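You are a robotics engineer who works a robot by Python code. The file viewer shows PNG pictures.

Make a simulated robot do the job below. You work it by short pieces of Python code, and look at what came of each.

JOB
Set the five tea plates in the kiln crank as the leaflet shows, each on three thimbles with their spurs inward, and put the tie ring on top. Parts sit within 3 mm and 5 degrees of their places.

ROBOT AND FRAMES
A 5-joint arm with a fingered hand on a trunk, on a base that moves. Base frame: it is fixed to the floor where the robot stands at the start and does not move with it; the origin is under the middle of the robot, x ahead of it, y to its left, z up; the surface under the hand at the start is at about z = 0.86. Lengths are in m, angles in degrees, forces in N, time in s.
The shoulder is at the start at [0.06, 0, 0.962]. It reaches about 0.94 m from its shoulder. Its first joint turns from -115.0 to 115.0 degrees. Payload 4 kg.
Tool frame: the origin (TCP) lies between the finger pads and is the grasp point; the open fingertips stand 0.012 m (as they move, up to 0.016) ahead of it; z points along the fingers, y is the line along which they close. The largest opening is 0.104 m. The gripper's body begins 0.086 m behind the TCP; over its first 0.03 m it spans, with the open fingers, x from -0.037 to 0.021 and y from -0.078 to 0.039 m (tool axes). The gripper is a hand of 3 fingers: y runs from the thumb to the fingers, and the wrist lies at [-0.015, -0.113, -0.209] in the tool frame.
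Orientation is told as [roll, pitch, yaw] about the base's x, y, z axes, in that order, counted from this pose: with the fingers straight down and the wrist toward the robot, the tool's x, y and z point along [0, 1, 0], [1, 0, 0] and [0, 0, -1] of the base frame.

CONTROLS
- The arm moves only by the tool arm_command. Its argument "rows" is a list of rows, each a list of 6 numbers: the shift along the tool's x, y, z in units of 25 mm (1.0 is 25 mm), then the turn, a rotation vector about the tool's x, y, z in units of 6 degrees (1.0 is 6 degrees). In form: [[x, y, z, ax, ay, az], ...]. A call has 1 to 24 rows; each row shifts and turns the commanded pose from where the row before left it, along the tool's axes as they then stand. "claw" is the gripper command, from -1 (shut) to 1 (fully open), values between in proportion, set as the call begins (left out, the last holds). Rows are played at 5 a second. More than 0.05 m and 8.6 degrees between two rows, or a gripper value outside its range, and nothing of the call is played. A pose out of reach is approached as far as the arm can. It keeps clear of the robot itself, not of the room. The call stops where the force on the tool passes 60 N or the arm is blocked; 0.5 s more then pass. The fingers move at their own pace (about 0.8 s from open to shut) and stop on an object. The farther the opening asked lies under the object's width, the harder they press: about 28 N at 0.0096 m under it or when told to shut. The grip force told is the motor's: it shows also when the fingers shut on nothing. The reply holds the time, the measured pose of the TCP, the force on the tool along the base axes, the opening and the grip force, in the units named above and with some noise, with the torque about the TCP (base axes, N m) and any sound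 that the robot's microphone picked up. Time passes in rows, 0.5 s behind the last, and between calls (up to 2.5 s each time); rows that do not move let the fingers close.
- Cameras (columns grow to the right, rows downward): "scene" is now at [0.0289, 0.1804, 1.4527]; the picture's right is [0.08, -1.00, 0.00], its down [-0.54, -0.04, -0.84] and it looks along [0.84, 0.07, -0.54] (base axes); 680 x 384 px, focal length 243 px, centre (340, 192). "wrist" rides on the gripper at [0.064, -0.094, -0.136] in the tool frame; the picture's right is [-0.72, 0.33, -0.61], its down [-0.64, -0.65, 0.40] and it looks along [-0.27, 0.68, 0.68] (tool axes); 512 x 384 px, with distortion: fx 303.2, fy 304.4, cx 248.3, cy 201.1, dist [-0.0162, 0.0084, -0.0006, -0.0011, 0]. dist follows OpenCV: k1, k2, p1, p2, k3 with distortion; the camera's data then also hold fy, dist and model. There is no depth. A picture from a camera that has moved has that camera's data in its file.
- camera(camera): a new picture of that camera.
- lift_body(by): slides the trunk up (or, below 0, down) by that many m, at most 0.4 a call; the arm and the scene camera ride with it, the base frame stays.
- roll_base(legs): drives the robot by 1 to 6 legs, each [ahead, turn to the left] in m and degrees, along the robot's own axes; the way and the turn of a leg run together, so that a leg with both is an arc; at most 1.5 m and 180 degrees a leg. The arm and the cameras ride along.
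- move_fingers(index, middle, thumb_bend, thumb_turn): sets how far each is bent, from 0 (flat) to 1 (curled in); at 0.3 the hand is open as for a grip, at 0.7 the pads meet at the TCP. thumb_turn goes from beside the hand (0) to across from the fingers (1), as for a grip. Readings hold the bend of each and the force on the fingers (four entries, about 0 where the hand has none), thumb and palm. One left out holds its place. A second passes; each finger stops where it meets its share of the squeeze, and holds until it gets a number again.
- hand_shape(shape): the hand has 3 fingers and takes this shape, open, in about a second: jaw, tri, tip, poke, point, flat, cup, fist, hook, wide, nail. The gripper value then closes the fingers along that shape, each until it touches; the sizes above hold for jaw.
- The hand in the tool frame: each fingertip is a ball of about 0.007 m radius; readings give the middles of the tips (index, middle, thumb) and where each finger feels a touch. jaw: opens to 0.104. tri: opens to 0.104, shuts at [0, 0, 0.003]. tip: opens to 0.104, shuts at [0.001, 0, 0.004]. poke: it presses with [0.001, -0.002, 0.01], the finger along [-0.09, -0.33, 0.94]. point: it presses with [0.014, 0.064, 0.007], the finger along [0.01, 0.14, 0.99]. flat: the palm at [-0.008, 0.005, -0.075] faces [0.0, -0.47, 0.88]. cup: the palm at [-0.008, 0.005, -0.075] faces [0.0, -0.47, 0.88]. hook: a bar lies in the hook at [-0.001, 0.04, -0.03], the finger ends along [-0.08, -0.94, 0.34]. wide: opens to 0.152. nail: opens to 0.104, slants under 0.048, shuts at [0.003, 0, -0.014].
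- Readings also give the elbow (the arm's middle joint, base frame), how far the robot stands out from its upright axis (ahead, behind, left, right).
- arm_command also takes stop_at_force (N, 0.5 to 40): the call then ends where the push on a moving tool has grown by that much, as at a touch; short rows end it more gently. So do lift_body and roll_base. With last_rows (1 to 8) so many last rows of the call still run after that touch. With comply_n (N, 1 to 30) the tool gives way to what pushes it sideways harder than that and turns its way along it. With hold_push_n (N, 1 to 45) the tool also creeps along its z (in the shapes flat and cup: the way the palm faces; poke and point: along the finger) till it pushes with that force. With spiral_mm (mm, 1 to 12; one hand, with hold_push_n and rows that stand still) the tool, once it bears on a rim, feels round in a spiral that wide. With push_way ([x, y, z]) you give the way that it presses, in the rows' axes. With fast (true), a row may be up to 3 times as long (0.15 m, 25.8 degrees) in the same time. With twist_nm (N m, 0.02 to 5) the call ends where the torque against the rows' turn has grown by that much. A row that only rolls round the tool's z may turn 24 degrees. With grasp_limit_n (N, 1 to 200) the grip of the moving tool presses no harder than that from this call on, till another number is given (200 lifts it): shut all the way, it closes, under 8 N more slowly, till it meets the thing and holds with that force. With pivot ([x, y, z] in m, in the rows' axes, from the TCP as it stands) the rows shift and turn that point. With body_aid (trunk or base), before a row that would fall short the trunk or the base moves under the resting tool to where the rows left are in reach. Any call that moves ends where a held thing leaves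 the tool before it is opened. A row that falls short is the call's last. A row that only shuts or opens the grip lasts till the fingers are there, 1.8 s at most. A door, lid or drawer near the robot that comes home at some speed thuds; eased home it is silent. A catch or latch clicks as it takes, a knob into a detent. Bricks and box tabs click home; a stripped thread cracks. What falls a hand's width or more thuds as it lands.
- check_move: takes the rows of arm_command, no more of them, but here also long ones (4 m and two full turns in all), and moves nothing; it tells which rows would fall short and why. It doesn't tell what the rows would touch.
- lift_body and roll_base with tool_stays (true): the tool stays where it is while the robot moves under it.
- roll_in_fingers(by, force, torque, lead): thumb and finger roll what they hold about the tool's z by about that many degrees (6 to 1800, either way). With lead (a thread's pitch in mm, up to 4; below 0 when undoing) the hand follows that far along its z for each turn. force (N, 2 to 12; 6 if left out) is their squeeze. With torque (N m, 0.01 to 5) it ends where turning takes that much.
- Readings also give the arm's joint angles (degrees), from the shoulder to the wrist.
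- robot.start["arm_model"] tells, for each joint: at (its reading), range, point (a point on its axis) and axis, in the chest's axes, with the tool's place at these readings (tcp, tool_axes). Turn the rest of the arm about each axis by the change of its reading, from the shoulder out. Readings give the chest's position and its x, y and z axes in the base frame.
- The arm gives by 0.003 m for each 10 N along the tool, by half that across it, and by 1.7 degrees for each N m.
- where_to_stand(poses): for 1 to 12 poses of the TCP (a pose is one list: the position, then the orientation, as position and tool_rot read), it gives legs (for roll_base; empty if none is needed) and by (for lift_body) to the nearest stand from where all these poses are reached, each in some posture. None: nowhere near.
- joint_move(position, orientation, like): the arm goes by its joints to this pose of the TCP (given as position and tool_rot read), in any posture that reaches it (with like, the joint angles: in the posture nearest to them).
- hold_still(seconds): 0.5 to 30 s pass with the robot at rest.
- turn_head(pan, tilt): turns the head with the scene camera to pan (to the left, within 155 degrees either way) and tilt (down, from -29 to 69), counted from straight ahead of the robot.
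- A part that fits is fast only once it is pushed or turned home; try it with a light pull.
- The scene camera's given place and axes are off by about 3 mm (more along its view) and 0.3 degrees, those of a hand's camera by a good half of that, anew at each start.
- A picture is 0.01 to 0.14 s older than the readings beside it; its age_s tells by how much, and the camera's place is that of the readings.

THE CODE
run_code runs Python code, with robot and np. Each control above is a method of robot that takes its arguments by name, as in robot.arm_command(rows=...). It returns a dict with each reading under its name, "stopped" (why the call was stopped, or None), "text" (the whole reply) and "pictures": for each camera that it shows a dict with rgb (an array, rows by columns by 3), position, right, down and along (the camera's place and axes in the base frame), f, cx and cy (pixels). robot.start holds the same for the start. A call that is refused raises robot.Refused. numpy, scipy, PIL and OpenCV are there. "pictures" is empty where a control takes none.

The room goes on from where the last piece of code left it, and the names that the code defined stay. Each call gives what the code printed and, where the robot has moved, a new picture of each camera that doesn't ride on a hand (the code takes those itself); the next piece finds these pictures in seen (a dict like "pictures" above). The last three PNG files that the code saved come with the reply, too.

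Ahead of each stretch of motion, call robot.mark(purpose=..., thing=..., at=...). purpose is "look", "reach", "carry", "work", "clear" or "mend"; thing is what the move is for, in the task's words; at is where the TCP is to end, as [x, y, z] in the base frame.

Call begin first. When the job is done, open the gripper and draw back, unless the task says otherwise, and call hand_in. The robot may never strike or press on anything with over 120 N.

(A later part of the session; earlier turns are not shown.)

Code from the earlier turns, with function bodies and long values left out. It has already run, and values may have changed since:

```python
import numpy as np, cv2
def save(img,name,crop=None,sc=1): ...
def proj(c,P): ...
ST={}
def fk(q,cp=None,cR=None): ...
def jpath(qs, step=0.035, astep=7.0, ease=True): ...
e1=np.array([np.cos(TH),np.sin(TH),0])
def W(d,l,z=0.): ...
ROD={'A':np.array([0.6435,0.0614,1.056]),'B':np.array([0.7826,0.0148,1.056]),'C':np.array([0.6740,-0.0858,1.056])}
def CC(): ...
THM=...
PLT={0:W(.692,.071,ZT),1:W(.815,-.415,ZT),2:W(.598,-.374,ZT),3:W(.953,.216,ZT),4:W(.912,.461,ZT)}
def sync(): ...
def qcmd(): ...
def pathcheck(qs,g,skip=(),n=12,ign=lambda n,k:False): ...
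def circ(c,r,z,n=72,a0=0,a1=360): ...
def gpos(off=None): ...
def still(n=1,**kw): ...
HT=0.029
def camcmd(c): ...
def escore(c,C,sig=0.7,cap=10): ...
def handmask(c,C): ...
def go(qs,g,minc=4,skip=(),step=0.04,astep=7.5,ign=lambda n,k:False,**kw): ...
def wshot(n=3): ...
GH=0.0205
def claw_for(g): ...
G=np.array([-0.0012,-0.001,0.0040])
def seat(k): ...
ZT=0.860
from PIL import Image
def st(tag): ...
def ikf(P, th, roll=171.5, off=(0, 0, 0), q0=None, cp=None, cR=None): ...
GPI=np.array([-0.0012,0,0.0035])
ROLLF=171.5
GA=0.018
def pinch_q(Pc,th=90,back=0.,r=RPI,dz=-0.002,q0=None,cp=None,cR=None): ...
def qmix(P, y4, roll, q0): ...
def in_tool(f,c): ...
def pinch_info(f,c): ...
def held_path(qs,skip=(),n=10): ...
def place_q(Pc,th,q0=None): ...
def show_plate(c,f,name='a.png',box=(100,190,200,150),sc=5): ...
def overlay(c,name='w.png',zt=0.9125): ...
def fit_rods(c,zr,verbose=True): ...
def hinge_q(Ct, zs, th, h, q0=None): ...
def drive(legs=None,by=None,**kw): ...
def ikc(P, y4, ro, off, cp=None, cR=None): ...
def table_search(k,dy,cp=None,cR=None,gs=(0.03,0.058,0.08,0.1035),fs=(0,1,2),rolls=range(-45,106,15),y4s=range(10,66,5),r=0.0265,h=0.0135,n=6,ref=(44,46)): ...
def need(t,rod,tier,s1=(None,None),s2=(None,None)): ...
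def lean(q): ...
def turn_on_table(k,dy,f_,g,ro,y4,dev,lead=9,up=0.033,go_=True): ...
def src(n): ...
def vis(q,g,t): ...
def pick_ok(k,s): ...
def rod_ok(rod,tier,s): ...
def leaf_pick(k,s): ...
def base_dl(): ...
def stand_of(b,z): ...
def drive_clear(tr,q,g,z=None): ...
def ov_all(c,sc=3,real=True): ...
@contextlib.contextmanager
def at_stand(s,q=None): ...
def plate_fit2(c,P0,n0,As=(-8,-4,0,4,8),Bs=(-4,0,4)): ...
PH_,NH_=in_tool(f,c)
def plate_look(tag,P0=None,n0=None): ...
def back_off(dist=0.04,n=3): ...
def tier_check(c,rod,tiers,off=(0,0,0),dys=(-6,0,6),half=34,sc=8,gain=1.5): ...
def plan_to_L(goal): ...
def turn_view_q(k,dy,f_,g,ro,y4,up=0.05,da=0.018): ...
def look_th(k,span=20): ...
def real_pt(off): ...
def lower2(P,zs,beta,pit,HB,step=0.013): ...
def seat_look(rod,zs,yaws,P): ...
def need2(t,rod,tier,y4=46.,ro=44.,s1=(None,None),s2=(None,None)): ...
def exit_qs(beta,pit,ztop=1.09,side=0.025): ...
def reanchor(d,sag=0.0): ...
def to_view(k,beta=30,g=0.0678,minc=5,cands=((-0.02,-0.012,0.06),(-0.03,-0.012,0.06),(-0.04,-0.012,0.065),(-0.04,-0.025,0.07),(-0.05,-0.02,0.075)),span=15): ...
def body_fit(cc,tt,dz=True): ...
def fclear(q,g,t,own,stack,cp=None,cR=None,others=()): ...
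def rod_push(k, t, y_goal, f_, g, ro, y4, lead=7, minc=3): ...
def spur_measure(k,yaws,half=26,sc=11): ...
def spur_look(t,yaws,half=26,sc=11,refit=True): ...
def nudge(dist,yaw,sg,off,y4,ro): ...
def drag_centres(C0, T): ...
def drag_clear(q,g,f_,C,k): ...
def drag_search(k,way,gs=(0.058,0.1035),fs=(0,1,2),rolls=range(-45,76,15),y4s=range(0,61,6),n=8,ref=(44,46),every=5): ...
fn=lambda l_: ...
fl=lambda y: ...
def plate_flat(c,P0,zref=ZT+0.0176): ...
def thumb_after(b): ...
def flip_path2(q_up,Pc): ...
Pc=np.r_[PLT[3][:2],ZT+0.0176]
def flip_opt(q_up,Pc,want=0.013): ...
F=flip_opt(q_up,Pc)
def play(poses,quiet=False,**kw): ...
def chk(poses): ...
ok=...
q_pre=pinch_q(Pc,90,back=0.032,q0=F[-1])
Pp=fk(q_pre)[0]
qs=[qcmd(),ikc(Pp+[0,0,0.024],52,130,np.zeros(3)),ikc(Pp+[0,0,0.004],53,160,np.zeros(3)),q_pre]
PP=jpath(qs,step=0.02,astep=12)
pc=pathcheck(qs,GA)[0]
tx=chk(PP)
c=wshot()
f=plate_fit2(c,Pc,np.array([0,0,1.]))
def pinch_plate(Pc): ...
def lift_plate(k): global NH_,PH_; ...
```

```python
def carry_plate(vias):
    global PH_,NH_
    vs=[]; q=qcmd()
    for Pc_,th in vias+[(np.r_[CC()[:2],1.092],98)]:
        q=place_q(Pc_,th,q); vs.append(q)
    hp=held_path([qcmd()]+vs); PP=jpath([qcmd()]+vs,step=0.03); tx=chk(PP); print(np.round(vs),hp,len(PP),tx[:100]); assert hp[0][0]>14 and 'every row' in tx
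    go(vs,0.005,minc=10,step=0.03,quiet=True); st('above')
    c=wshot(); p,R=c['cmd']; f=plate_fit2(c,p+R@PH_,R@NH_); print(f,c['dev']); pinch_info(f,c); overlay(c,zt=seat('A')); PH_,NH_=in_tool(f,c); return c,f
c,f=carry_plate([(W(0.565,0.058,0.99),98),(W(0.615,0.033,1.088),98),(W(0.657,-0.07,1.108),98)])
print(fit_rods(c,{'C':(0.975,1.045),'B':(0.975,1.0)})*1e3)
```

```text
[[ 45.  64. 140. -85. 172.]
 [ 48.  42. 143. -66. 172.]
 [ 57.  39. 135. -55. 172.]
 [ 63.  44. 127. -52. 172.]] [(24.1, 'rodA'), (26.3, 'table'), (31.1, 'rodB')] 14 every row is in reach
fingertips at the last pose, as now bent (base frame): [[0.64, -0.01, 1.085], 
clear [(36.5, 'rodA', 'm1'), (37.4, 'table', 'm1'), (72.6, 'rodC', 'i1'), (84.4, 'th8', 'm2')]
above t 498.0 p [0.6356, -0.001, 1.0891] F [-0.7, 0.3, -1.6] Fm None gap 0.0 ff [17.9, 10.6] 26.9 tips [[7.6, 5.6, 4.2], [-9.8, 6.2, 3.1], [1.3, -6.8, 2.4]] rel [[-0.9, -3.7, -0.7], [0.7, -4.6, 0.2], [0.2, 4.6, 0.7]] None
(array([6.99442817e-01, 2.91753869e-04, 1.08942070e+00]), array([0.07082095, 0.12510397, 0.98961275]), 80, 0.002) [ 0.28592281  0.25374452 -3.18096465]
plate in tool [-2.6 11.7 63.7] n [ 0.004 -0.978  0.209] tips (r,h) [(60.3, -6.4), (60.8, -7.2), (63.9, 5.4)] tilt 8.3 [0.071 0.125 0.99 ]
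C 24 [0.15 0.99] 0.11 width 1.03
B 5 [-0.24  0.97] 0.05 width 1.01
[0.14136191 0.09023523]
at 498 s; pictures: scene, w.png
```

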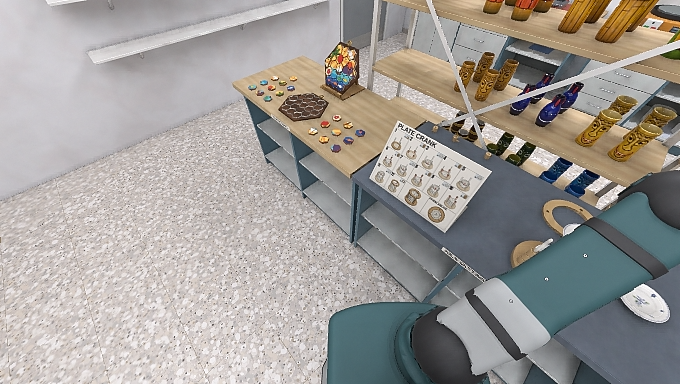

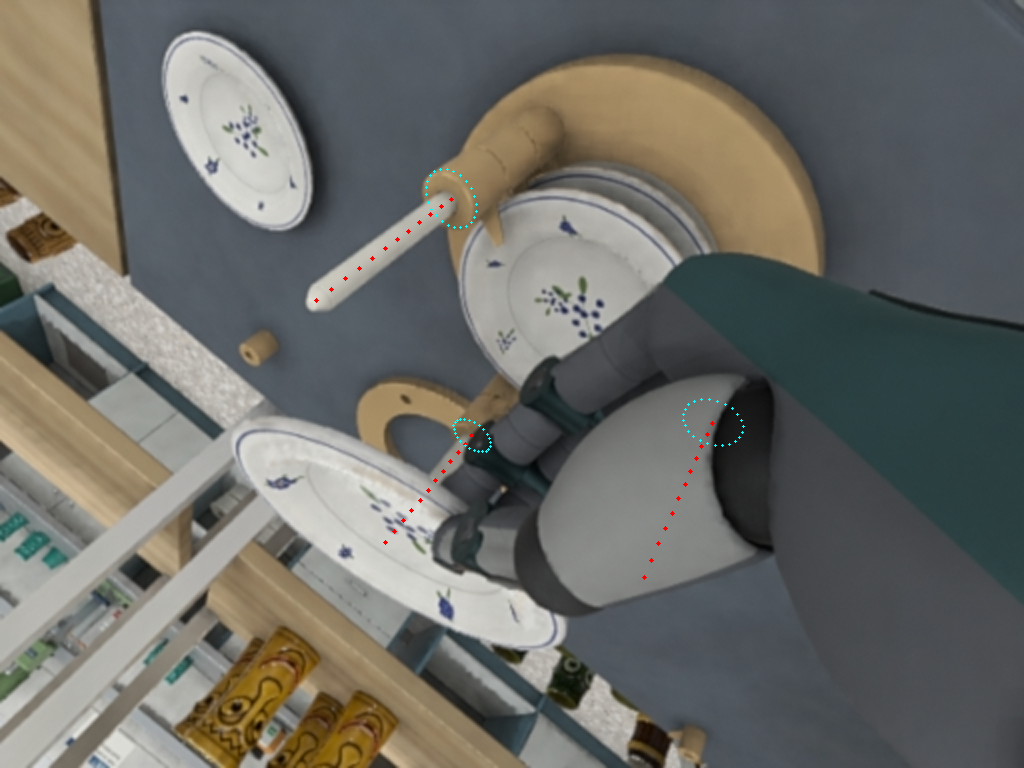

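```python
def between(tier,Ct,zs_,ths):
    global PH_,NH_
    vs=[]; q=qcmd()
    for z_,th in zip(zs_,ths):
        q=place_q(np.r_[Ct[:2],z_],th,q); vs.append(q)
    hp=held_path([qcmd()]+vs); print(hp); assert hp[0][0]>7
    go(vs,0.005,minc=10,step=0.018,quiet=True); st('between')
    c=wshot(); p,R=c['cmd']; f=plate_fit2(c,p+R@PH_,R@NH_); print(f,c['dev']); pinch_info(f,c); overlay(c,zt=seat('A')); PH_,NH_=in_tool(f,c)
    z0=seat('A'); o2=fit_rods(c,{'C':(z0+0.005,1.045),'B':(z0+0.012,1.045),'A':(z0+0.015,1.045)}); print(o2*1e3); return c,f,o2
c,f,o_=between(3,CC(),(1.05,1.025,1.003),(97,95,91))
```

```text
[(10.3, 'rodA'), (10.9, 'rodB'), (12.0, 'rodC')]
clear [(37.0, 'pl0', 'm2'), (41.2, 'th8', 'm1'), (41.6, 'sp8', 'm2'), (44.4, 'rodA', 'm0')]
between t 499.7 p [0.6337, -0.0032, 1.0098] F [0.2, 0.4, -0.5] Fm None gap 0.0 ff [18.6, 9.9] 27.0 tips [[7.6, 5.6, 4.2], [-11.9, 5.9, 3.3], [1.3, -6.8, 2.4]] rel [[-0.1, -2.7, 0.2], [-0.4, -3.3, 0.4], [-0.5, 4.7, -0.6]] None
(array([0.69904879, 0.00100364, 1.00296603]), array([0.18959298, 0.09874944, 0.97688436]), 74, 0.005) [ 0.4846837  -0.21665787 -3.79897967]
plate in tool [-4.  11.6 63.7] n [ 0.021 -0.978  0.207] tips (r,h) [(60.6, -6.2), (60.7, -7.1), (64.0, 5.4)] tilt 12.3 [0.19  0.099 0.977]
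C 24 [0.14 0.99] 1.44 width 1.02
B 18 [-0.25  0.97] 1.53 width 1.02
A 15 [-0.65  0.76] 1.94 width 1.01
[-1.06461113  1.49876545]
at 500 s; pictures: scene, w.png
```

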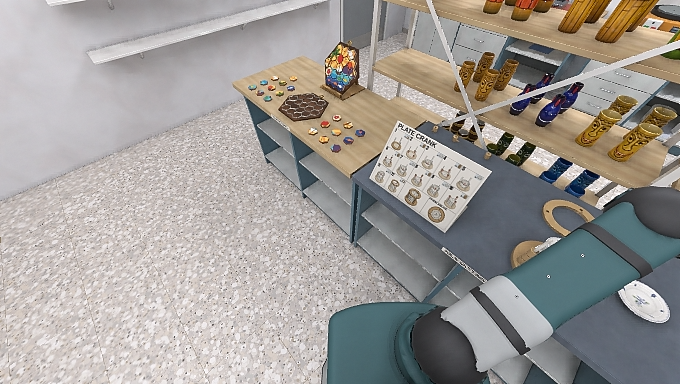

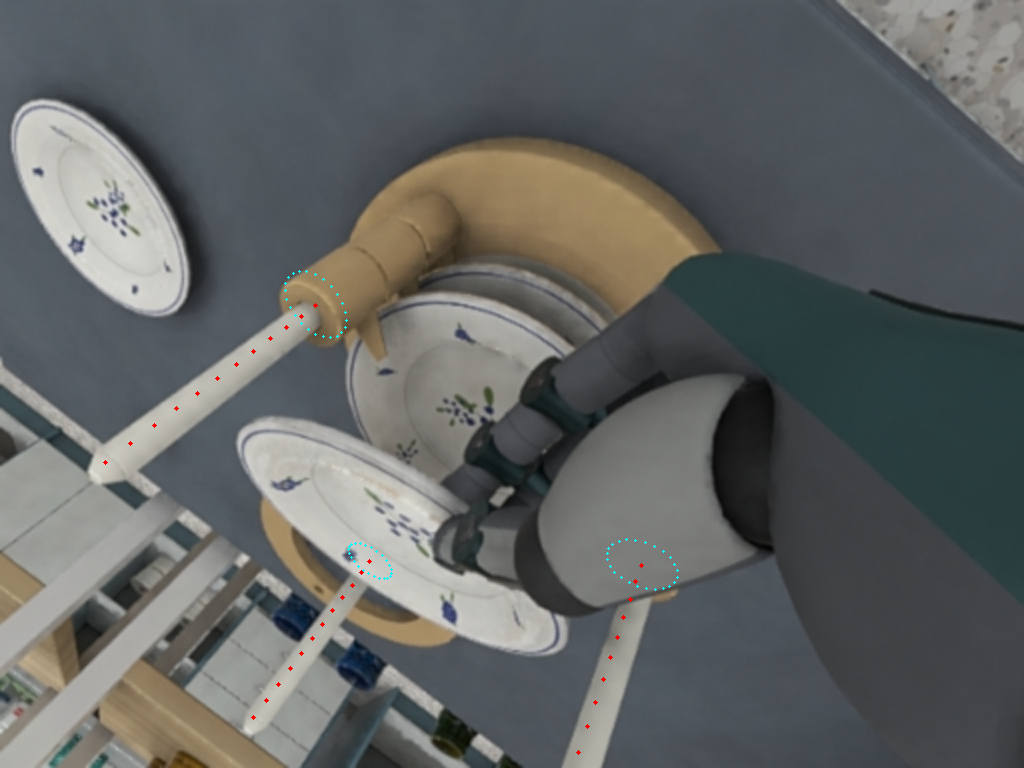

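```python
def hinge_down(Ct,ZS):
    q=qcmd(); qs=[]
    for th,h in ((88,0.038),(85,0.030),(80,0.023)):
        q,phi,dz=hinge_q(Ct,ZS,th,h,q); qs.append(q)
    play([fk(q) for q in qs],quiet=True); qs=[]
    for th,h in ((75,0.0165),(70,0.010),(67,0.005)):
        q,phi,dz=hinge_q(Ct,ZS,th,h,q); qs.append(q)
    play([fk(q) for q in qs],grasp_limit_n=9,quiet=True); st('hinge')
    c,f,o2=plate_look('hinge',np.r_[Ct[:2],ZS+0.004],np.array([0.04,0.07,1.])); show_plate(c,f,box=(60,150,300,220),sc=4); return c,f,o2
ZS=0.9619; Ct=CC()+np.r_[o_,0]+[-0.0004,0.0012,0]
c,f,o2=hinge_down(Ct,ZS)
```

```text
hinge t 501.8 p [0.6332, -0.0059, 0.9667] F [0.6, -0.3, -1.1] Fm None gap 0.0002 ff [7.6, 3.8] 10.8 tips [[5.7, 8.7, 4.3], [-10.9, 8.3, 4.7], [1.3, -5.2, 1.6]] rel [[0.5, -3.9, -0.5], [0.0, -5.3, -2.6], [-0.8, 4.1, 2.7]] None
hinge centre-crank [-1.7 -1.4] rods [0.2 1.6] z 0.9661 (117, 0.003) dev [-2.3 -0.2 -2.8]
plate in tool [ -1.5 -23.1  60.2] n [ 0.095 -0.928 -0.362] tips (r,h) [(64.1, -8.6), (63.7, -10.0), (61.1, 4.8)] tilt 2.0 [ 0.03  -0.019  0.999]
at 502 s; pictures: scene, a.png
```

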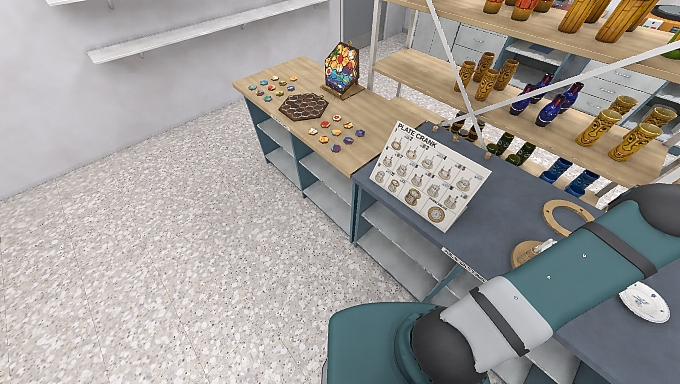

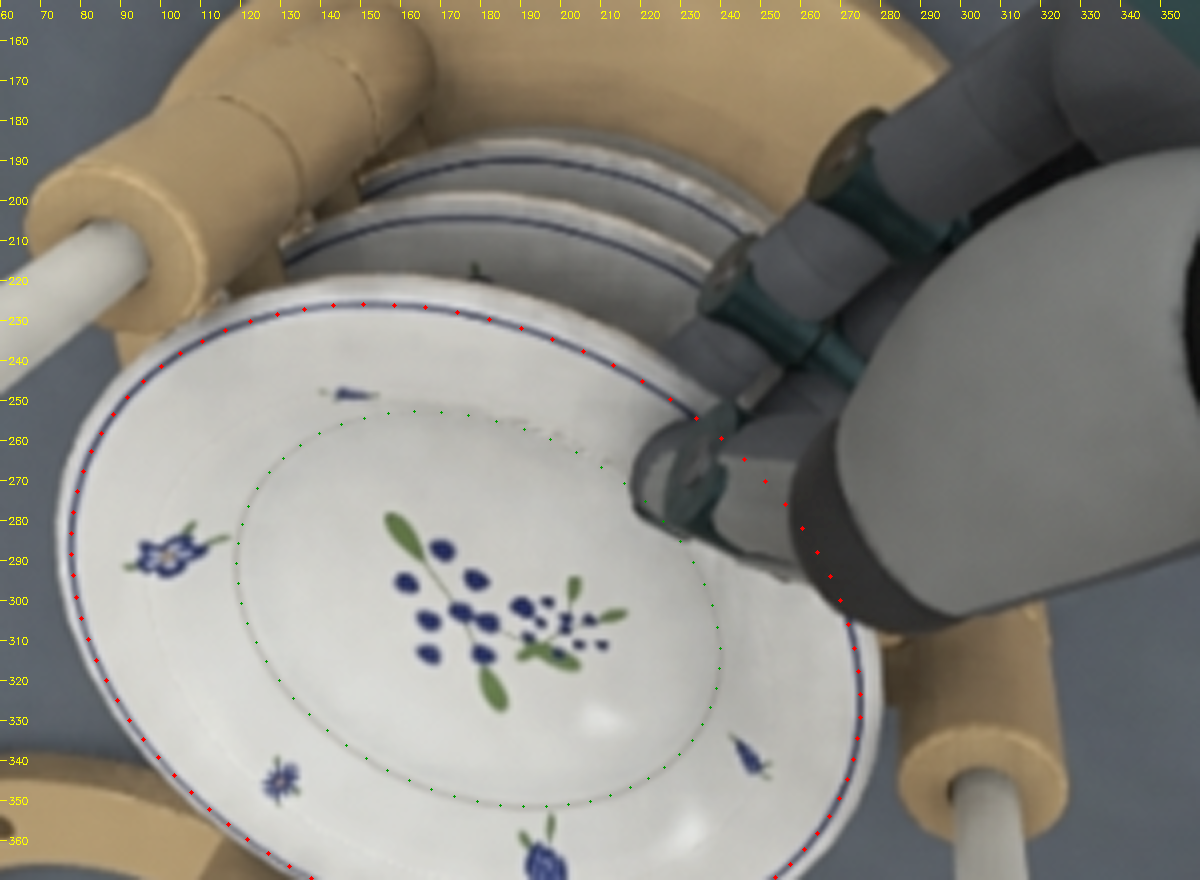

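```python
def top_z(c,rod,o2,zt):
    cc=dict(c); cc.update(camcmd(c)); best=None
    for dz in np.arange(-0.003,0.0071,0.0005):
        for dx in (-0.0007,0,0.0007):
            for dy_ in (-0.0007,0,0.0007):
                s=0
                for z_,r_,a0,a1 in ((zt-0.0003,0.0128,0,360),(zt-HT,0.0131,-70,70),(zt-2*HT,0.0131,-70,70)):
                    o=cc['position']; az=np.degrees(np.arctan2(o[1]-ROD[rod][1],o[0]-ROD[rod][0])); C=circ(ROD[rod][:2]+o2+[dx,dy_],r_,z_+dz,40,az+a0,az+a1); uv=proj(cc,C)
                    ok=handmask(cc,C)&(uv[:,1]<381)&(uv[:,0]>2); s+=(escore(cc,C,0.7,20)*ok).sum()
                if best is None or s>best[0]: best=(s,dz,dx,dy_)
    return best
print(top_z(c,'C',o2,0.9705),top_z(c,'A',o2,0.9705),ST['p']-ST['cmd'][0])
Image.fromarray(np.vstack([tier_check(c,'A',(2,3),np.r_[o2,0.003],half=45,sc=6),tier_check(c,'C',(2,3),np.r_[o2,0.003],half=45,sc=6)])).save('a.png')
```

```text
(np.float64(32.278024031846876), np.float64(0.005), -0.0007, 0) (np.float64(19.843504271597624), np.float64(0.004), -0.0007, -0.0007) [-0.00013835 -0.00137158 -0.0016516 ]
at 502 s; pictures: a.png
```

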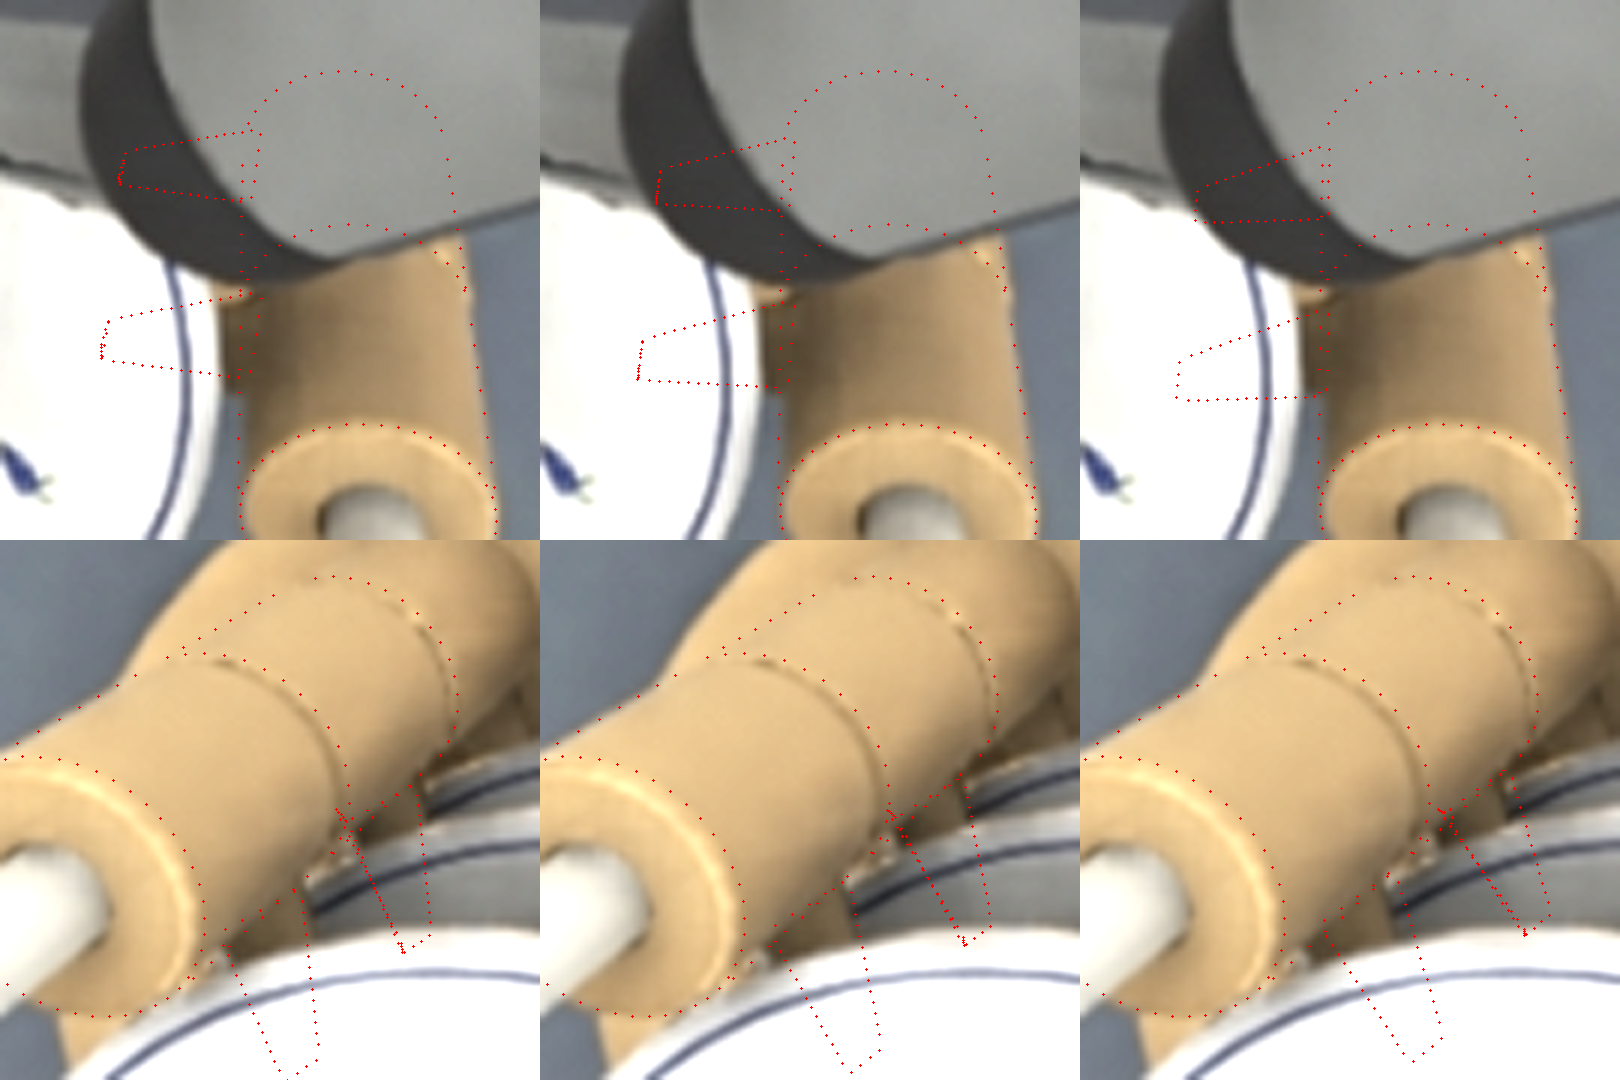

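```python
def set_down(dxy,dz,th0=66.5,th1=66,zs=None):
    P0=gpos(GPI); dxy=np.r_[dxy,0]
    qs=[ikf(P0+dxy*s+[0,0,dz*u_],th,ROLLF,GPI,qcmd())[0] for s,u_,th in ((0.8,0.4,th0),(1,1,th1))]
    play([fk(q) for q in qs],grasp_limit_n=6,quiet=True); st('down')
    return plate_look('down',np.r_[Ct[:2],ZS+0.002],np.array([0.0,0.0,1.]))
c,f,o2=set_down([0.0009,0.0010],-0.0024)
```

```text
down t 502.6 p [0.6342, -0.0048, 0.9638] F [-0.5, -0.4, -0.4] Fm None gap 0.0001 ff [5.7, 2.8] 8.3 tips [[6.6, 8.8, 5.1], [-10.9, 8.3, 4.7], [0.5, -5.7, 4.3]] rel [[0.4, -4.2, -2.7], [1.2, -5.1, -2.9], [0.1, 4.8, 0.3]] None
down centre-crank [-0.2 -0.7] rods [0.2 1.2] z 0.9657 (123, 0.003) dev [-0.4  0.  -2.8]
plate in tool [ -0.5 -26.1  59.4] n [ 0.074 -0.912 -0.403] tips (r,h) [(64.2, -9.4), (64.6, -10.1), (58.6, 3.7)] tilt 0.1 [ 0.002 -0.001  1.   ]
at 503 s; pictures: scene
```

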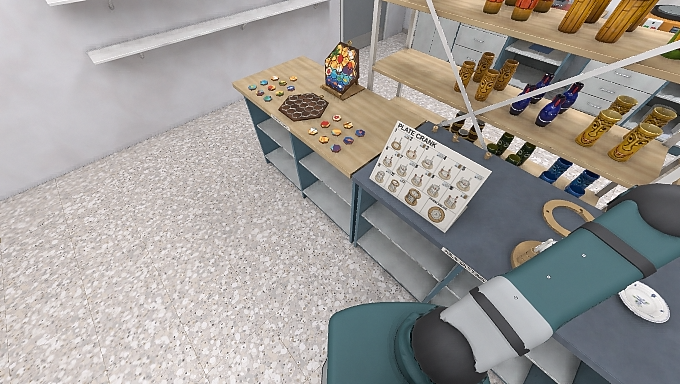

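```python
robot.mark(purpose='clear',thing='tea plate',at=list(map(float,gpos()-0.04*np.array([1,0,0]))))
r=still(2,claw=claw_for(0.0105)); st('open')
c,f,o2=plate_look('open',np.r_[Ct[:2],ZS+0.003],np.array([0.0,0.0,1.])); save(c['rgb'],'w.png',sc=2)
```

```text
t 504.0 p [0.6343, -0.0049, 0.9637] rot [10.1, 65.4, -168.1] F [-0.8, -0.2, -0.4] gap 0.0113 grip 0.0 stop None
open t 504.0 p [0.6343, -0.0049, 0.9637] F [-0.8, -0.2, -0.4] Fm [-0.16, -0.24, 0.0] gap 0.0113 ff [0.0, 0.0] 0.1 tips [[5.5, 13.0, 3.7], [-11.2, 12.1, 3.4], [0.0, -12.6, 2.9]] rel [None, None, None] None
open centre-crank [-0.  -0.6] rods [0.2 1.3] z 0.9654 (124, 0.001) dev [-0.3  0.  -2.9]
plate in tool [ -0.7 -25.9  59.7] n [ 0.07  -0.911 -0.407] tips (r,h) [(67.4, -12.2), (67.6, -12.5), (57.3, 11.0)] tilt 0.2 [-0.002  0.002  1.   ]
at 504 s; pictures: scene, w.png
```

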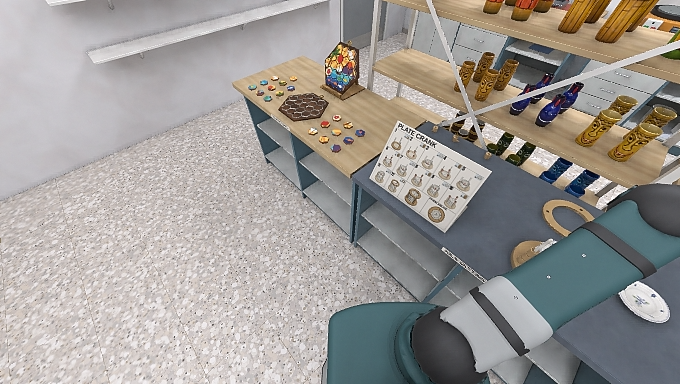

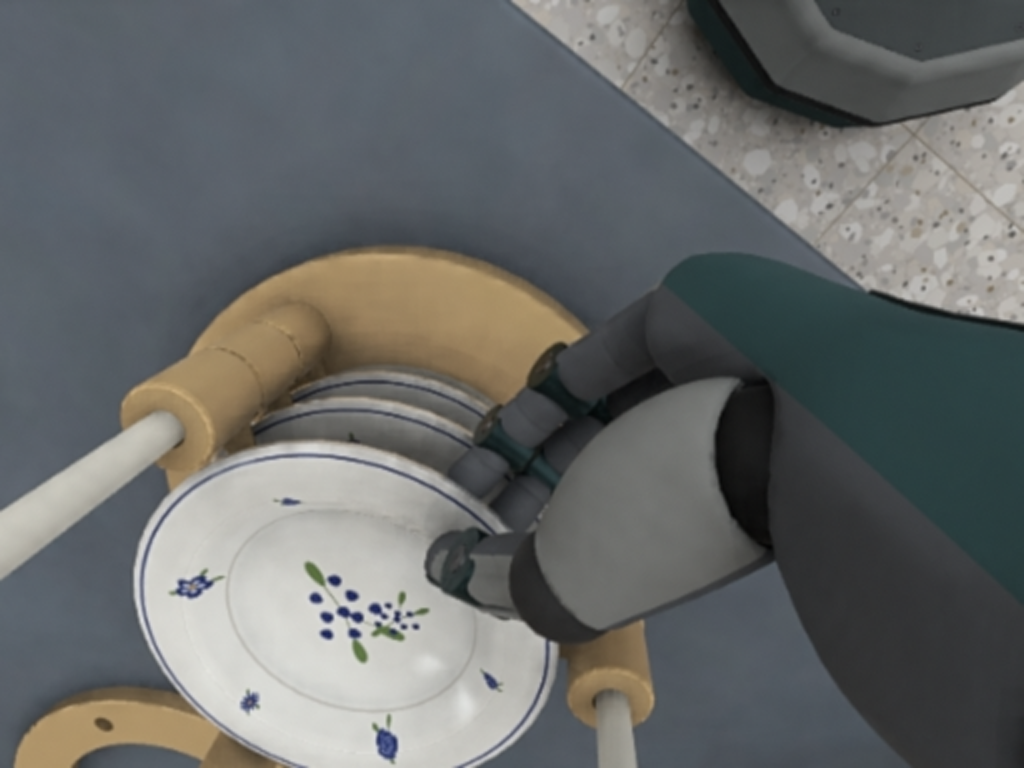

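```python
PLT[3]=np.r_[CC()[:2],0.9455]
qs=back_off(); r=play([fk(q) for q in qs]); c,f,o2=plate_look('free',np.r_[Ct[:2],ZS+0.003],np.array([0.0,0.0,1.]))
Image.fromarray(np.vstack([tier_check(c,'A',(2,3),np.r_[o2,0.004],half=45,sc=6),tier_check(c,'C',(2,3),np.r_[o2,0.004],half=45,sc=6)])).save('a.png')
```

```text
t 505.1 p [0.5932, -0.0057, 0.9667] rot [10.2, 65.3, -168.6] F [-0.4, 0.4, 0.4] gap 0.0118 grip 0.1 stop None
free centre-crank [ 0.3 -0.6] rods [0.1 0.8] z 0.9657 (128, 0.002) dev [-0.9 -0.8 -3.4]
plate in tool [ -1.4 -38.8  97.9] n [ 0.072 -0.911 -0.407] tips (r,h) [(107.4, -8.3), (107.5, -8.6), (97.4, 14.9)] tilt 0.2 [-0.004  0.001  1.   ]
at 505 s; pictures: scene, a.png
```

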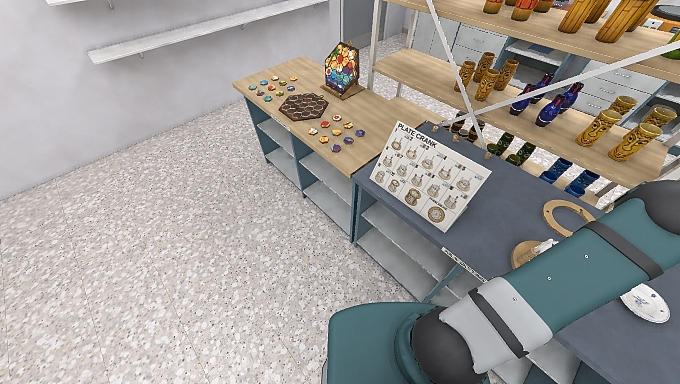

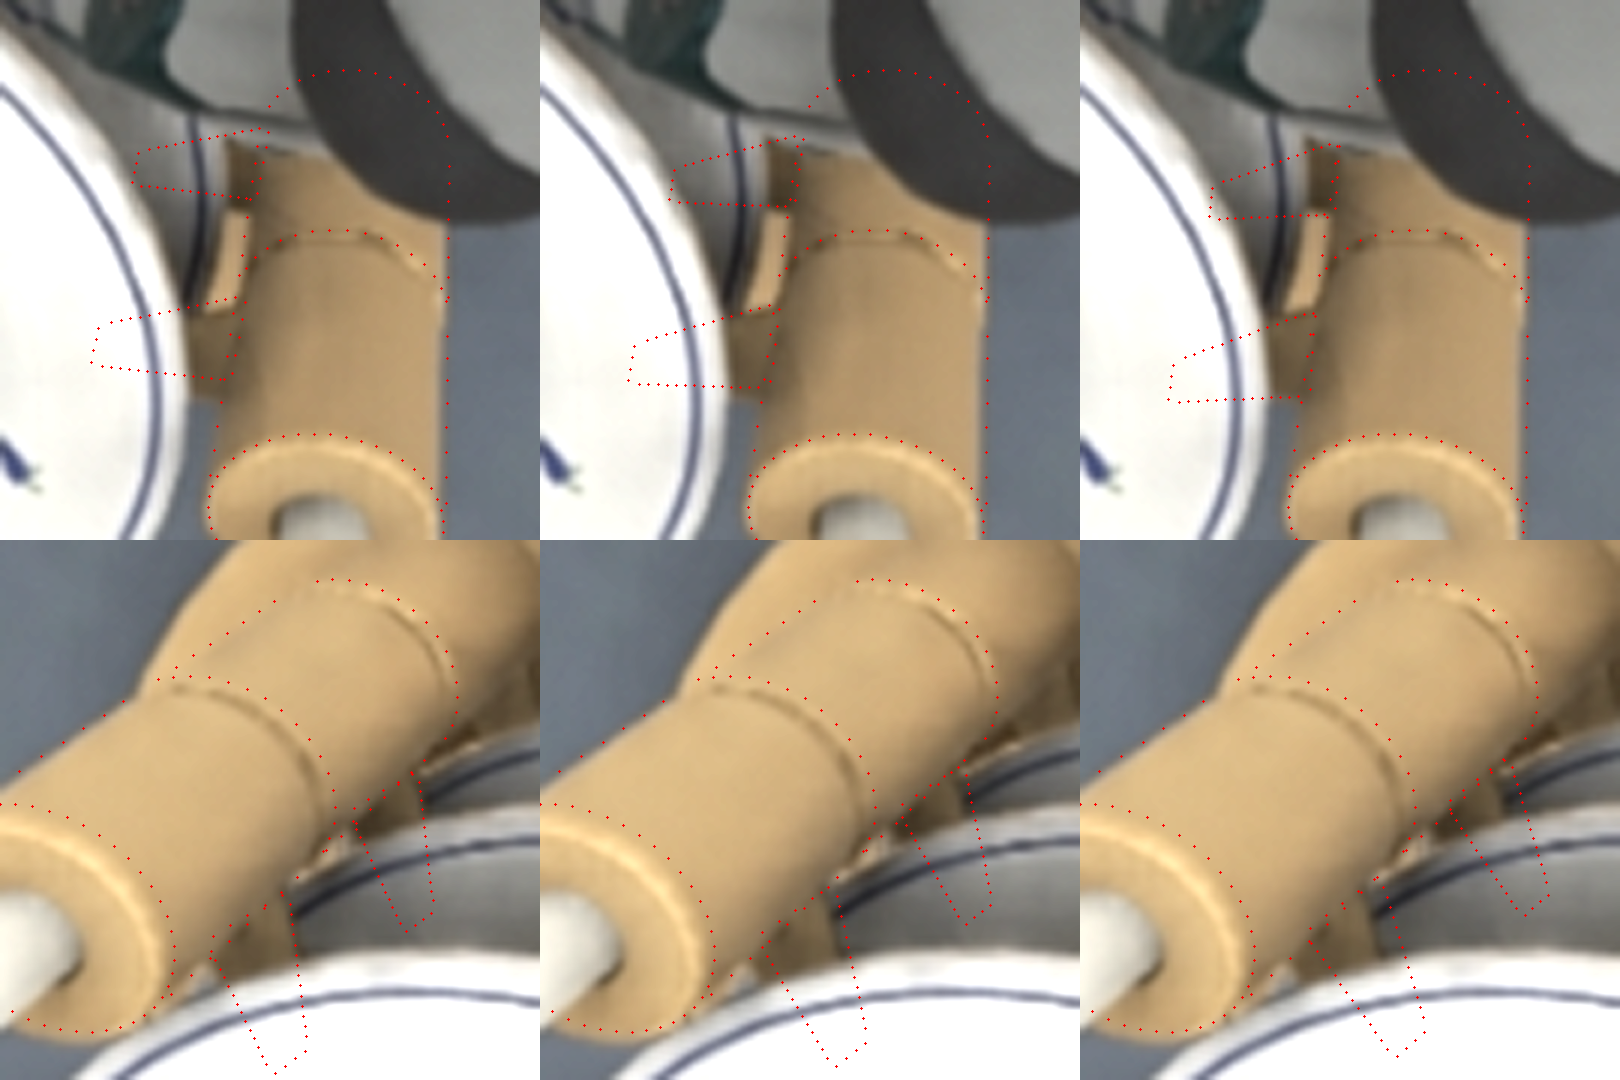

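```python
def seat(k): return 0.8835+0.030*sum(1 for t in THM.values() if np.linalg.norm(t[:2]-ROD[k][:2])<0.01)
for k in (8,11,9): THM[k][2]=0.943
legs,tr=plan_to_L(np.array([0.236,0.425,12.])); sL=stand_of(tr[-1],1.238)
with at_stand(sL):
    for k,rod in ((10,'B'),(12,'C')):
        dy=need(THM[k],rod,4); print('t',k,rod,'pick',pick_ok(k,sL),rod_ok(rod,4,sL)); o=table_search(k,dy,n=6,gs=(0.03,0.058,0.08),y4s=range(20,62,5))
    print('t7',pick_ok(7,sL),leaf_pick(7,sL))
    o=drag_search(4,[W(0.945,0.22,ZT),W(0.865,0.09,ZT)],n=10)
```

```text
[[  0.333  44.233]
 [  0.17  -79.233]] [ 0.236  0.425 12.   ] front 0.533
t 10 B pick (9.4, 'shelf', 'i0') (21.5, 'rodB', 'i2')
10 -31.27162786950862 80 found
   (12.8, 0.03, 'm', 90, 40, ('own', 't0'))
   (10.7, 0.03, 'm', 90, 45, ('own', 't0'))
   (13.9, 0.03, 'm', 90, 35, ('own', 'i0'))
   (9.4, 0.08, 'i', 15, 30, ('table', 'm0'))
   (9.2, 0.058, 'm', 90, 35, ('spur', 'm1'))
   (8.8, 0.03, 'm', 105, 45, ('spur', 'm1'))
t 12 C pick (16.7, 'shelf', 'i1') (21.5, 'rodC', 'i2')
12 -34.053536566865716 56 found
   (13.9, 0.058, 't', 45, 55, ('leaflet', 'fore'))
   (12.6, 0.058, 't', 30, 55, ('shelf', 'm1'))
   (14.7, 0.058, 't', 30, 60, ('leaflet', 'fore'))
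   (12.9, 0.058, 't', 15, 60, ('shelf', 'm1'))
   (9.9, 0.058, 't', 45, 60, ('leaflet', 'fore'))
   (14.3, 0.058, 't', 0, 60, ('spur', 't1'))
t7 (18.1, 'shelf', 'i0') (27, 37)
62 found; plate ends [0.87  0.087 0.86 ]
   (19.7, 0.1035, 't', 0, 36, ('table', 'm0'))
   (17.8, 0.058, 't', 15, 36, ('table', 'm0'))
   (17.5, 0.1035, 't', -15, 36, ('table', 'i0'))
   (16.6, 0.1035, 'm', 0, 18, ('own', 'm1'))
   (15.3, 0.1035, 't', -15, 42, ('leaflet', 'fore'))
   (14.8, 0.1035, 't', 0, 42, ('leaflet', 'fore'))
   (14.3, 0.1035, 't', 15, 42, ('leaflet', 'fore'))
   (14.6, 0.1035, 'm', 15, 18, ('own', 'm1'))
   (13.1, 0.1035, 'm', 30, 24, ('leaflet', 'fore'))
   (14.6, 0.1035, 'm', 0, 12, ('own', 'm1'))
at 505 s; pictures: none, as the robot has not moved
```

```python
with at_stand(sL):
    sh=ST['cp']+0.06*ST['cR'][:,0]; v=(THM[10][:3]-sh)*[1,1,0]; v/=np.linalg.norm(v); qcar=ikc(np.r_[(sh+0.60*v)[:2],1.21],42,85,G)
qc=qcmd(); v1=qmix(W(0.555,-0.09,1.05),35,158,qc); v2=qmix(W(0.57,0.08,1.19),38,120,v1); pc=pathcheck([qc,v1,v2,qcar],0.03); dc=drive_clear(tr,qcar,0.03,1.238); print(np.round([qc,v1,v2,qcar]),pc,dc)
PP=jpath([qc,v1,v2,qcar],step=0.05,astep=12); assert pc[0][0]>15 and dc[0]>40 and 'every row' in chk(PP)
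robot.mark(purpose='reach',thing='thimble',at=list(map(float,THM[10][:3]+[0,0,GH])))
r=play(PP,fast=True,claw=claw_for(0.03),grasp_limit_n=200); assert not r['stopped']
drive(by=1.238-ST['cp'][2]); drive(legs); print(base_dl()); sync(); ST['cmd']=fk(qcmd())
c=wshot(); Image.fromarray(ov_all(c,2)).save('a.png')
```

```text
[[ 64.  48. 119. -16. 172.]
 [ 62.  34. 132. -21. 158.]
 [ 45.  11. 134.  -2. 120.]
 [ 13.  15. 111.  12.  85.]] [(28.1, 'pl3', 't0'), (35.7, 'pl0', 'm0'), (43.4, 'sp8', 'm0'), (50.3, 'sp3', 'm0')] (115.6, 'leaflet', 'palm')
t 508.6 p [0.4461, 0.509, 1.2663] rot [46.6, 23.5, -14.4] F [-0.7, -0.3, 0.0] gap 0.0304 grip 0.0 stop None
base [0.0226, 0.0042, 58.8] shoulder [0.065 0.042 1.239] dev [ 1.5 -1.3 -6. ] None
base [0.1517, 0.4696, 23.1] shoulder [0.301 0.439 1.239] dev [ 1.7 -2.1 -6.5] None
[ 0.245  0.429 11.3  ]
at 516 s; pictures: scene, a.png
```

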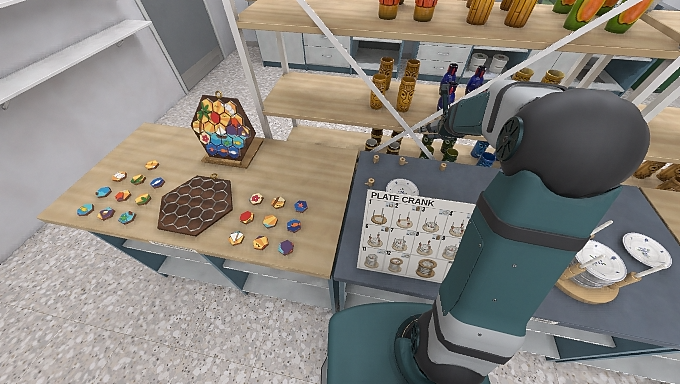

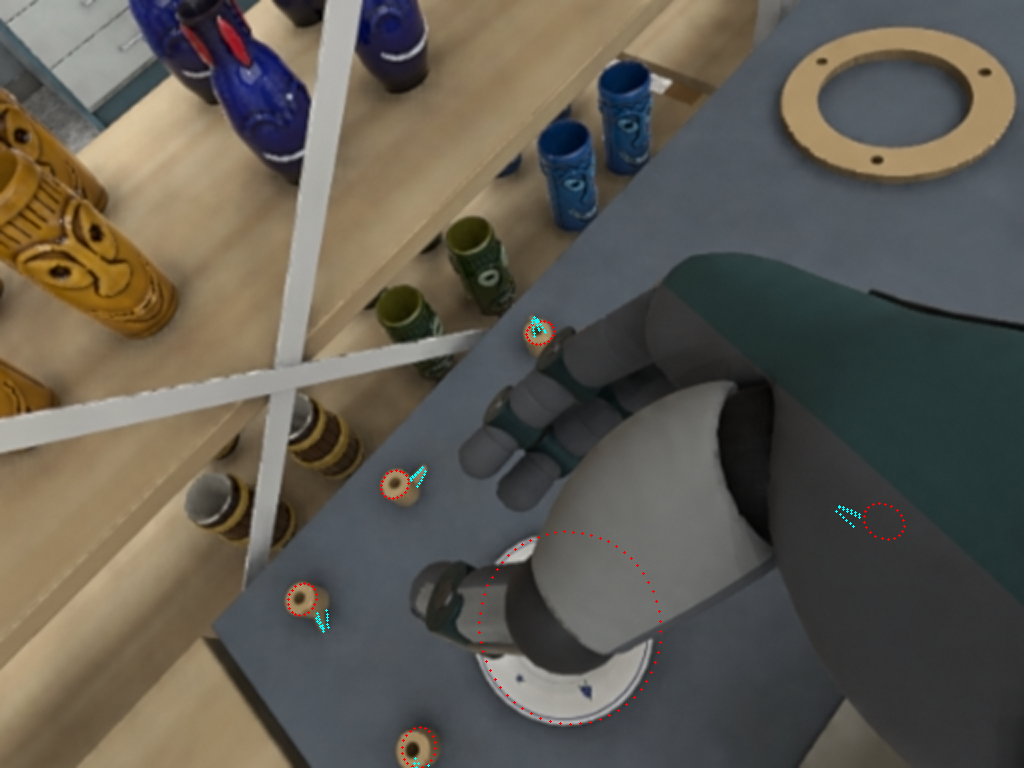

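```python
print(base_dl(), ST['cp'], ST['q'].round(1), ST['r']['finger_gap'])
for k,rod in ((10,'B'),(12,'C'),(12,'B'),(10,'C'),(13,'C'),(13,'B'),(7,'B'),(7,'C'),(7,'A')):
    try: print(k,rod,round(need(THM[k],rod,4),1),pick_ok(k,(ST['cp'],ST['cR'])))
    except Exception as e: print(k,rod,e)
print(rod_ok('B',4,(ST['cp'],ST['cR'])),rod_ok('C',4,(ST['cp'],ST['cR'])),rod_ok('A',4,(ST['cp'],ST['cR'])))
o=table_search(10,-31)
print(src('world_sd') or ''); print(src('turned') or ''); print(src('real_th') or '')
```

```text
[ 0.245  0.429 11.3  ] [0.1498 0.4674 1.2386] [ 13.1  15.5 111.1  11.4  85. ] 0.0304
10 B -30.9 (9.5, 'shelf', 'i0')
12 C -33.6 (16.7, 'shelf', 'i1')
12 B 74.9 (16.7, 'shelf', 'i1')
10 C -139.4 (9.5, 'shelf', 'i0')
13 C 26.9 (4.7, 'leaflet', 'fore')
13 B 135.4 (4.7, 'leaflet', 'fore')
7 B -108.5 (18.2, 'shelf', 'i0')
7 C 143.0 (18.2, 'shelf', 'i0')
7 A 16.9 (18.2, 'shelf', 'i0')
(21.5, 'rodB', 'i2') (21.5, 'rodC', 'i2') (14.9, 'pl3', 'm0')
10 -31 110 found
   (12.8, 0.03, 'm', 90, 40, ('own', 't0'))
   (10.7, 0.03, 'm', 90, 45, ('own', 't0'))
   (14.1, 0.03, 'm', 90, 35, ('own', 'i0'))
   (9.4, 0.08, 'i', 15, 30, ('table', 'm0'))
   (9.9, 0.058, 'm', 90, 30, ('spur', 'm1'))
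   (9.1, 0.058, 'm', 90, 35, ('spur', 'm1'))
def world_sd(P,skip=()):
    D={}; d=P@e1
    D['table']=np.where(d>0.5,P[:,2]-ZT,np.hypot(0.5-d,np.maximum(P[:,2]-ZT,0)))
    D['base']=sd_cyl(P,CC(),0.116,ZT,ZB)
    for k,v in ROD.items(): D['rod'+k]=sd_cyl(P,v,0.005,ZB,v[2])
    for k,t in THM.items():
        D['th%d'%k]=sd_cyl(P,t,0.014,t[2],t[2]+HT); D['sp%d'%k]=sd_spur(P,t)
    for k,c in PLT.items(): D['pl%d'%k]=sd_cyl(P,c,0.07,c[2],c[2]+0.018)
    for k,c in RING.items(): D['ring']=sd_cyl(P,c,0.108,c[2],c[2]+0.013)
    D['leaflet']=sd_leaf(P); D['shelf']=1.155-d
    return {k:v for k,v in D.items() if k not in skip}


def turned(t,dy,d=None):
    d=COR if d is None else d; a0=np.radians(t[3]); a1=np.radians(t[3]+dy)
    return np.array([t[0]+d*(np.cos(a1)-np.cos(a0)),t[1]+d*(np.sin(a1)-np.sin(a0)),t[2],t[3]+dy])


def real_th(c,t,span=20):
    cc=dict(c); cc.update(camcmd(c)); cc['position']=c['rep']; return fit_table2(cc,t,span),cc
at 516 s; pictures: none, as the robot has not moved
```

```python
k=10; dy=-31
qv=turn_view_q(k,dy,1,0.03,90,40)
print(qv.round(1),vis(qv,0.03,THM[k]), fk(qv)[0].round(3))
print(pathcheck([qcmd(),qv],0.03))
print(ST['cmd'][0].round(3))
qm=ikc(fk(qv)[0]+[0,0,0.12],40,90,np.zeros(3)); print(qm.round(1), pathcheck([qcmd(),qm,qv],0.03))
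```

```text
[11.5 71.  59.1 10.  90. ] (np.float64(0.39), array([266., 259.])) [0.973 0.684 0.944]
[(29.0, 'th10', 'm0'), (40.0, 'shelf', 'i0'), (41.0, 'sp10', 'm0'), (56.5, 'table', 'm0')]
[0.789 0.631 1.207]
[11.5 57.7 63.9 18.4 90. ] [(29.0, 'th10', 'm0'), (38.0, 'shelf', 'i0'), (41.0, 'sp10', 'm0'), (56.5, 'table', 'm0')]
at 516 s; pictures: none, as the robot has not moved
```

```python
robot.mark(purpose='reach',thing='thimble',at=list(map(float,THM[10][:3]+[0,0,0.0135])))
go([qv],0.03,claw=claw_for(0.03),quiet=True); st('view')
c,t=look_th(10)
```

```text
clear [(29.0, 'th10', 'm0'), (40.0, 'shelf', 'i0'), (41.0, 'sp10', 'm0'), (56.5, 'table', 'm0')]
view t 518.3 p [0.9736, 0.6837, 0.9435] F [0.1, 0.5, -0.1] Fm None gap 0.0304 ff [0.1, 0.1] 0.0 tips [[5.5, 22.1, 4.0], [-11.0, 22.1, 3.8], [0.1, -22.7, 2.9]] rel [None, None, None] None
seen [  0.98     0.6927   0.86   -85.3159] had [  0.9798   0.6935   0.86   -82.9689] dev [-0.6 -0.9 -0.8]
at 518 s; pictures: scene, a.png
```

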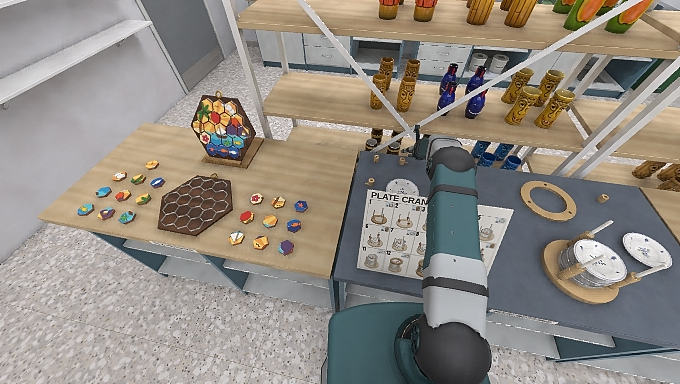

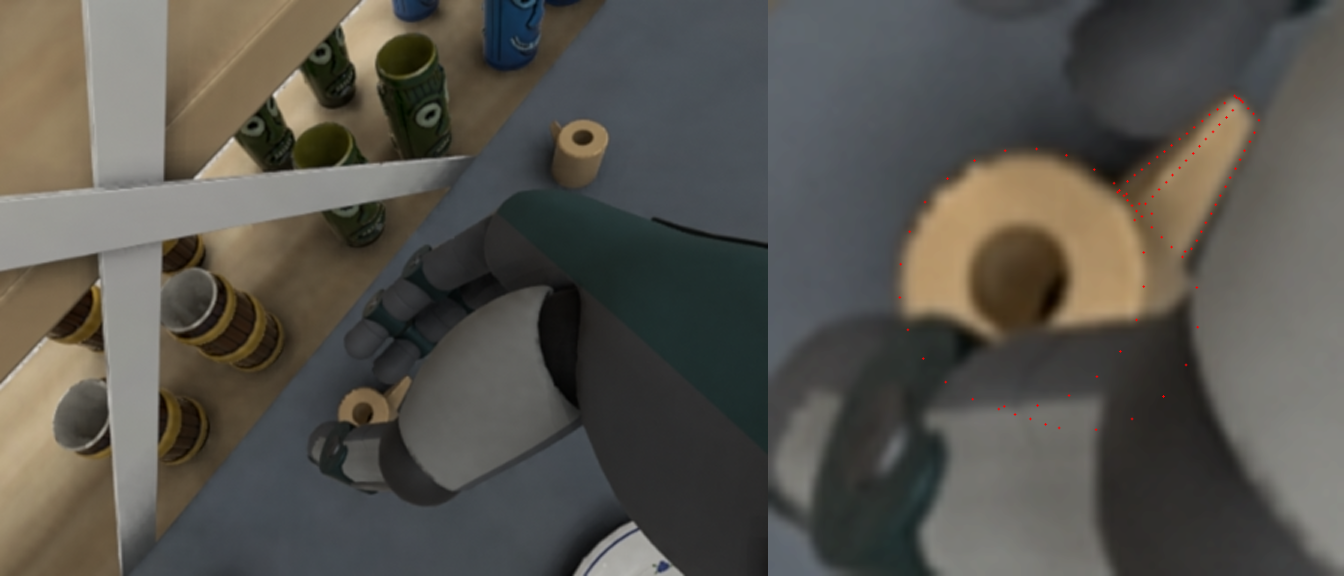

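```python
t[3]=-84.7; THM[10]=t; reanchor(c['dev']*1e-3,-0.0015)
n_=need(THM[10],'B',4); print(n_)
turn_on_table(10,n_-0.8,1,0.03,90,40,np.array([0,0,-0.0015]))
```

```text
-29.24294706370594
contact offsets 20.6 20.6
arc clear (np.float64(0.014250697425610968), 'spur', 'm1') (np.float64(0.013183173551039875), 'own', 'i0')
[(4.0, 'sp10', 'm0'), (5.5, 'th10', 'm0'), (8.0, 'table', 'm0'), (21.5, 'shelf', 'i0')]
turned t 521.6 p [0.9715, 0.6819, 0.9274] F [0.3, 1.0, 0.3] Fm None gap 0.0304 ff [0.1, 0.0] 0.0 tips [[5.5, 22.1, 4.0], [-11.0, 22.1, 3.8], [0.1, -22.7, 2.9]] rel [None, None, None] None
at 522 s; pictures: scene
```

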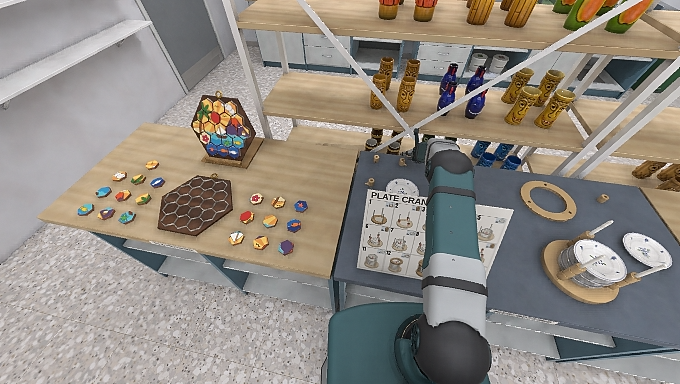

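```python
c=to_view(10,30,0.058); print(THM[10], need(THM[10],'B',4))
```

```text
view -0.03 -0.012 0.06 (np.float64(1.0), array([219., 284.]))
clear [(20.0, 'th10', 'm0'), (27.5, 'sp10', 'm0'), (34.9, 'table', 'm0'), (38.8, 'shelf', 'i0')]
seen [   0.9753    0.6929    0.86   -111.5455] had [   0.9749    0.6936    0.86   -114.7429] dev [1.  1.7 0.2]
[   0.97529961    0.69293604    0.86       -111.54546245] -2.3048848385130043
at 524 s; pictures: scene, a.png
```

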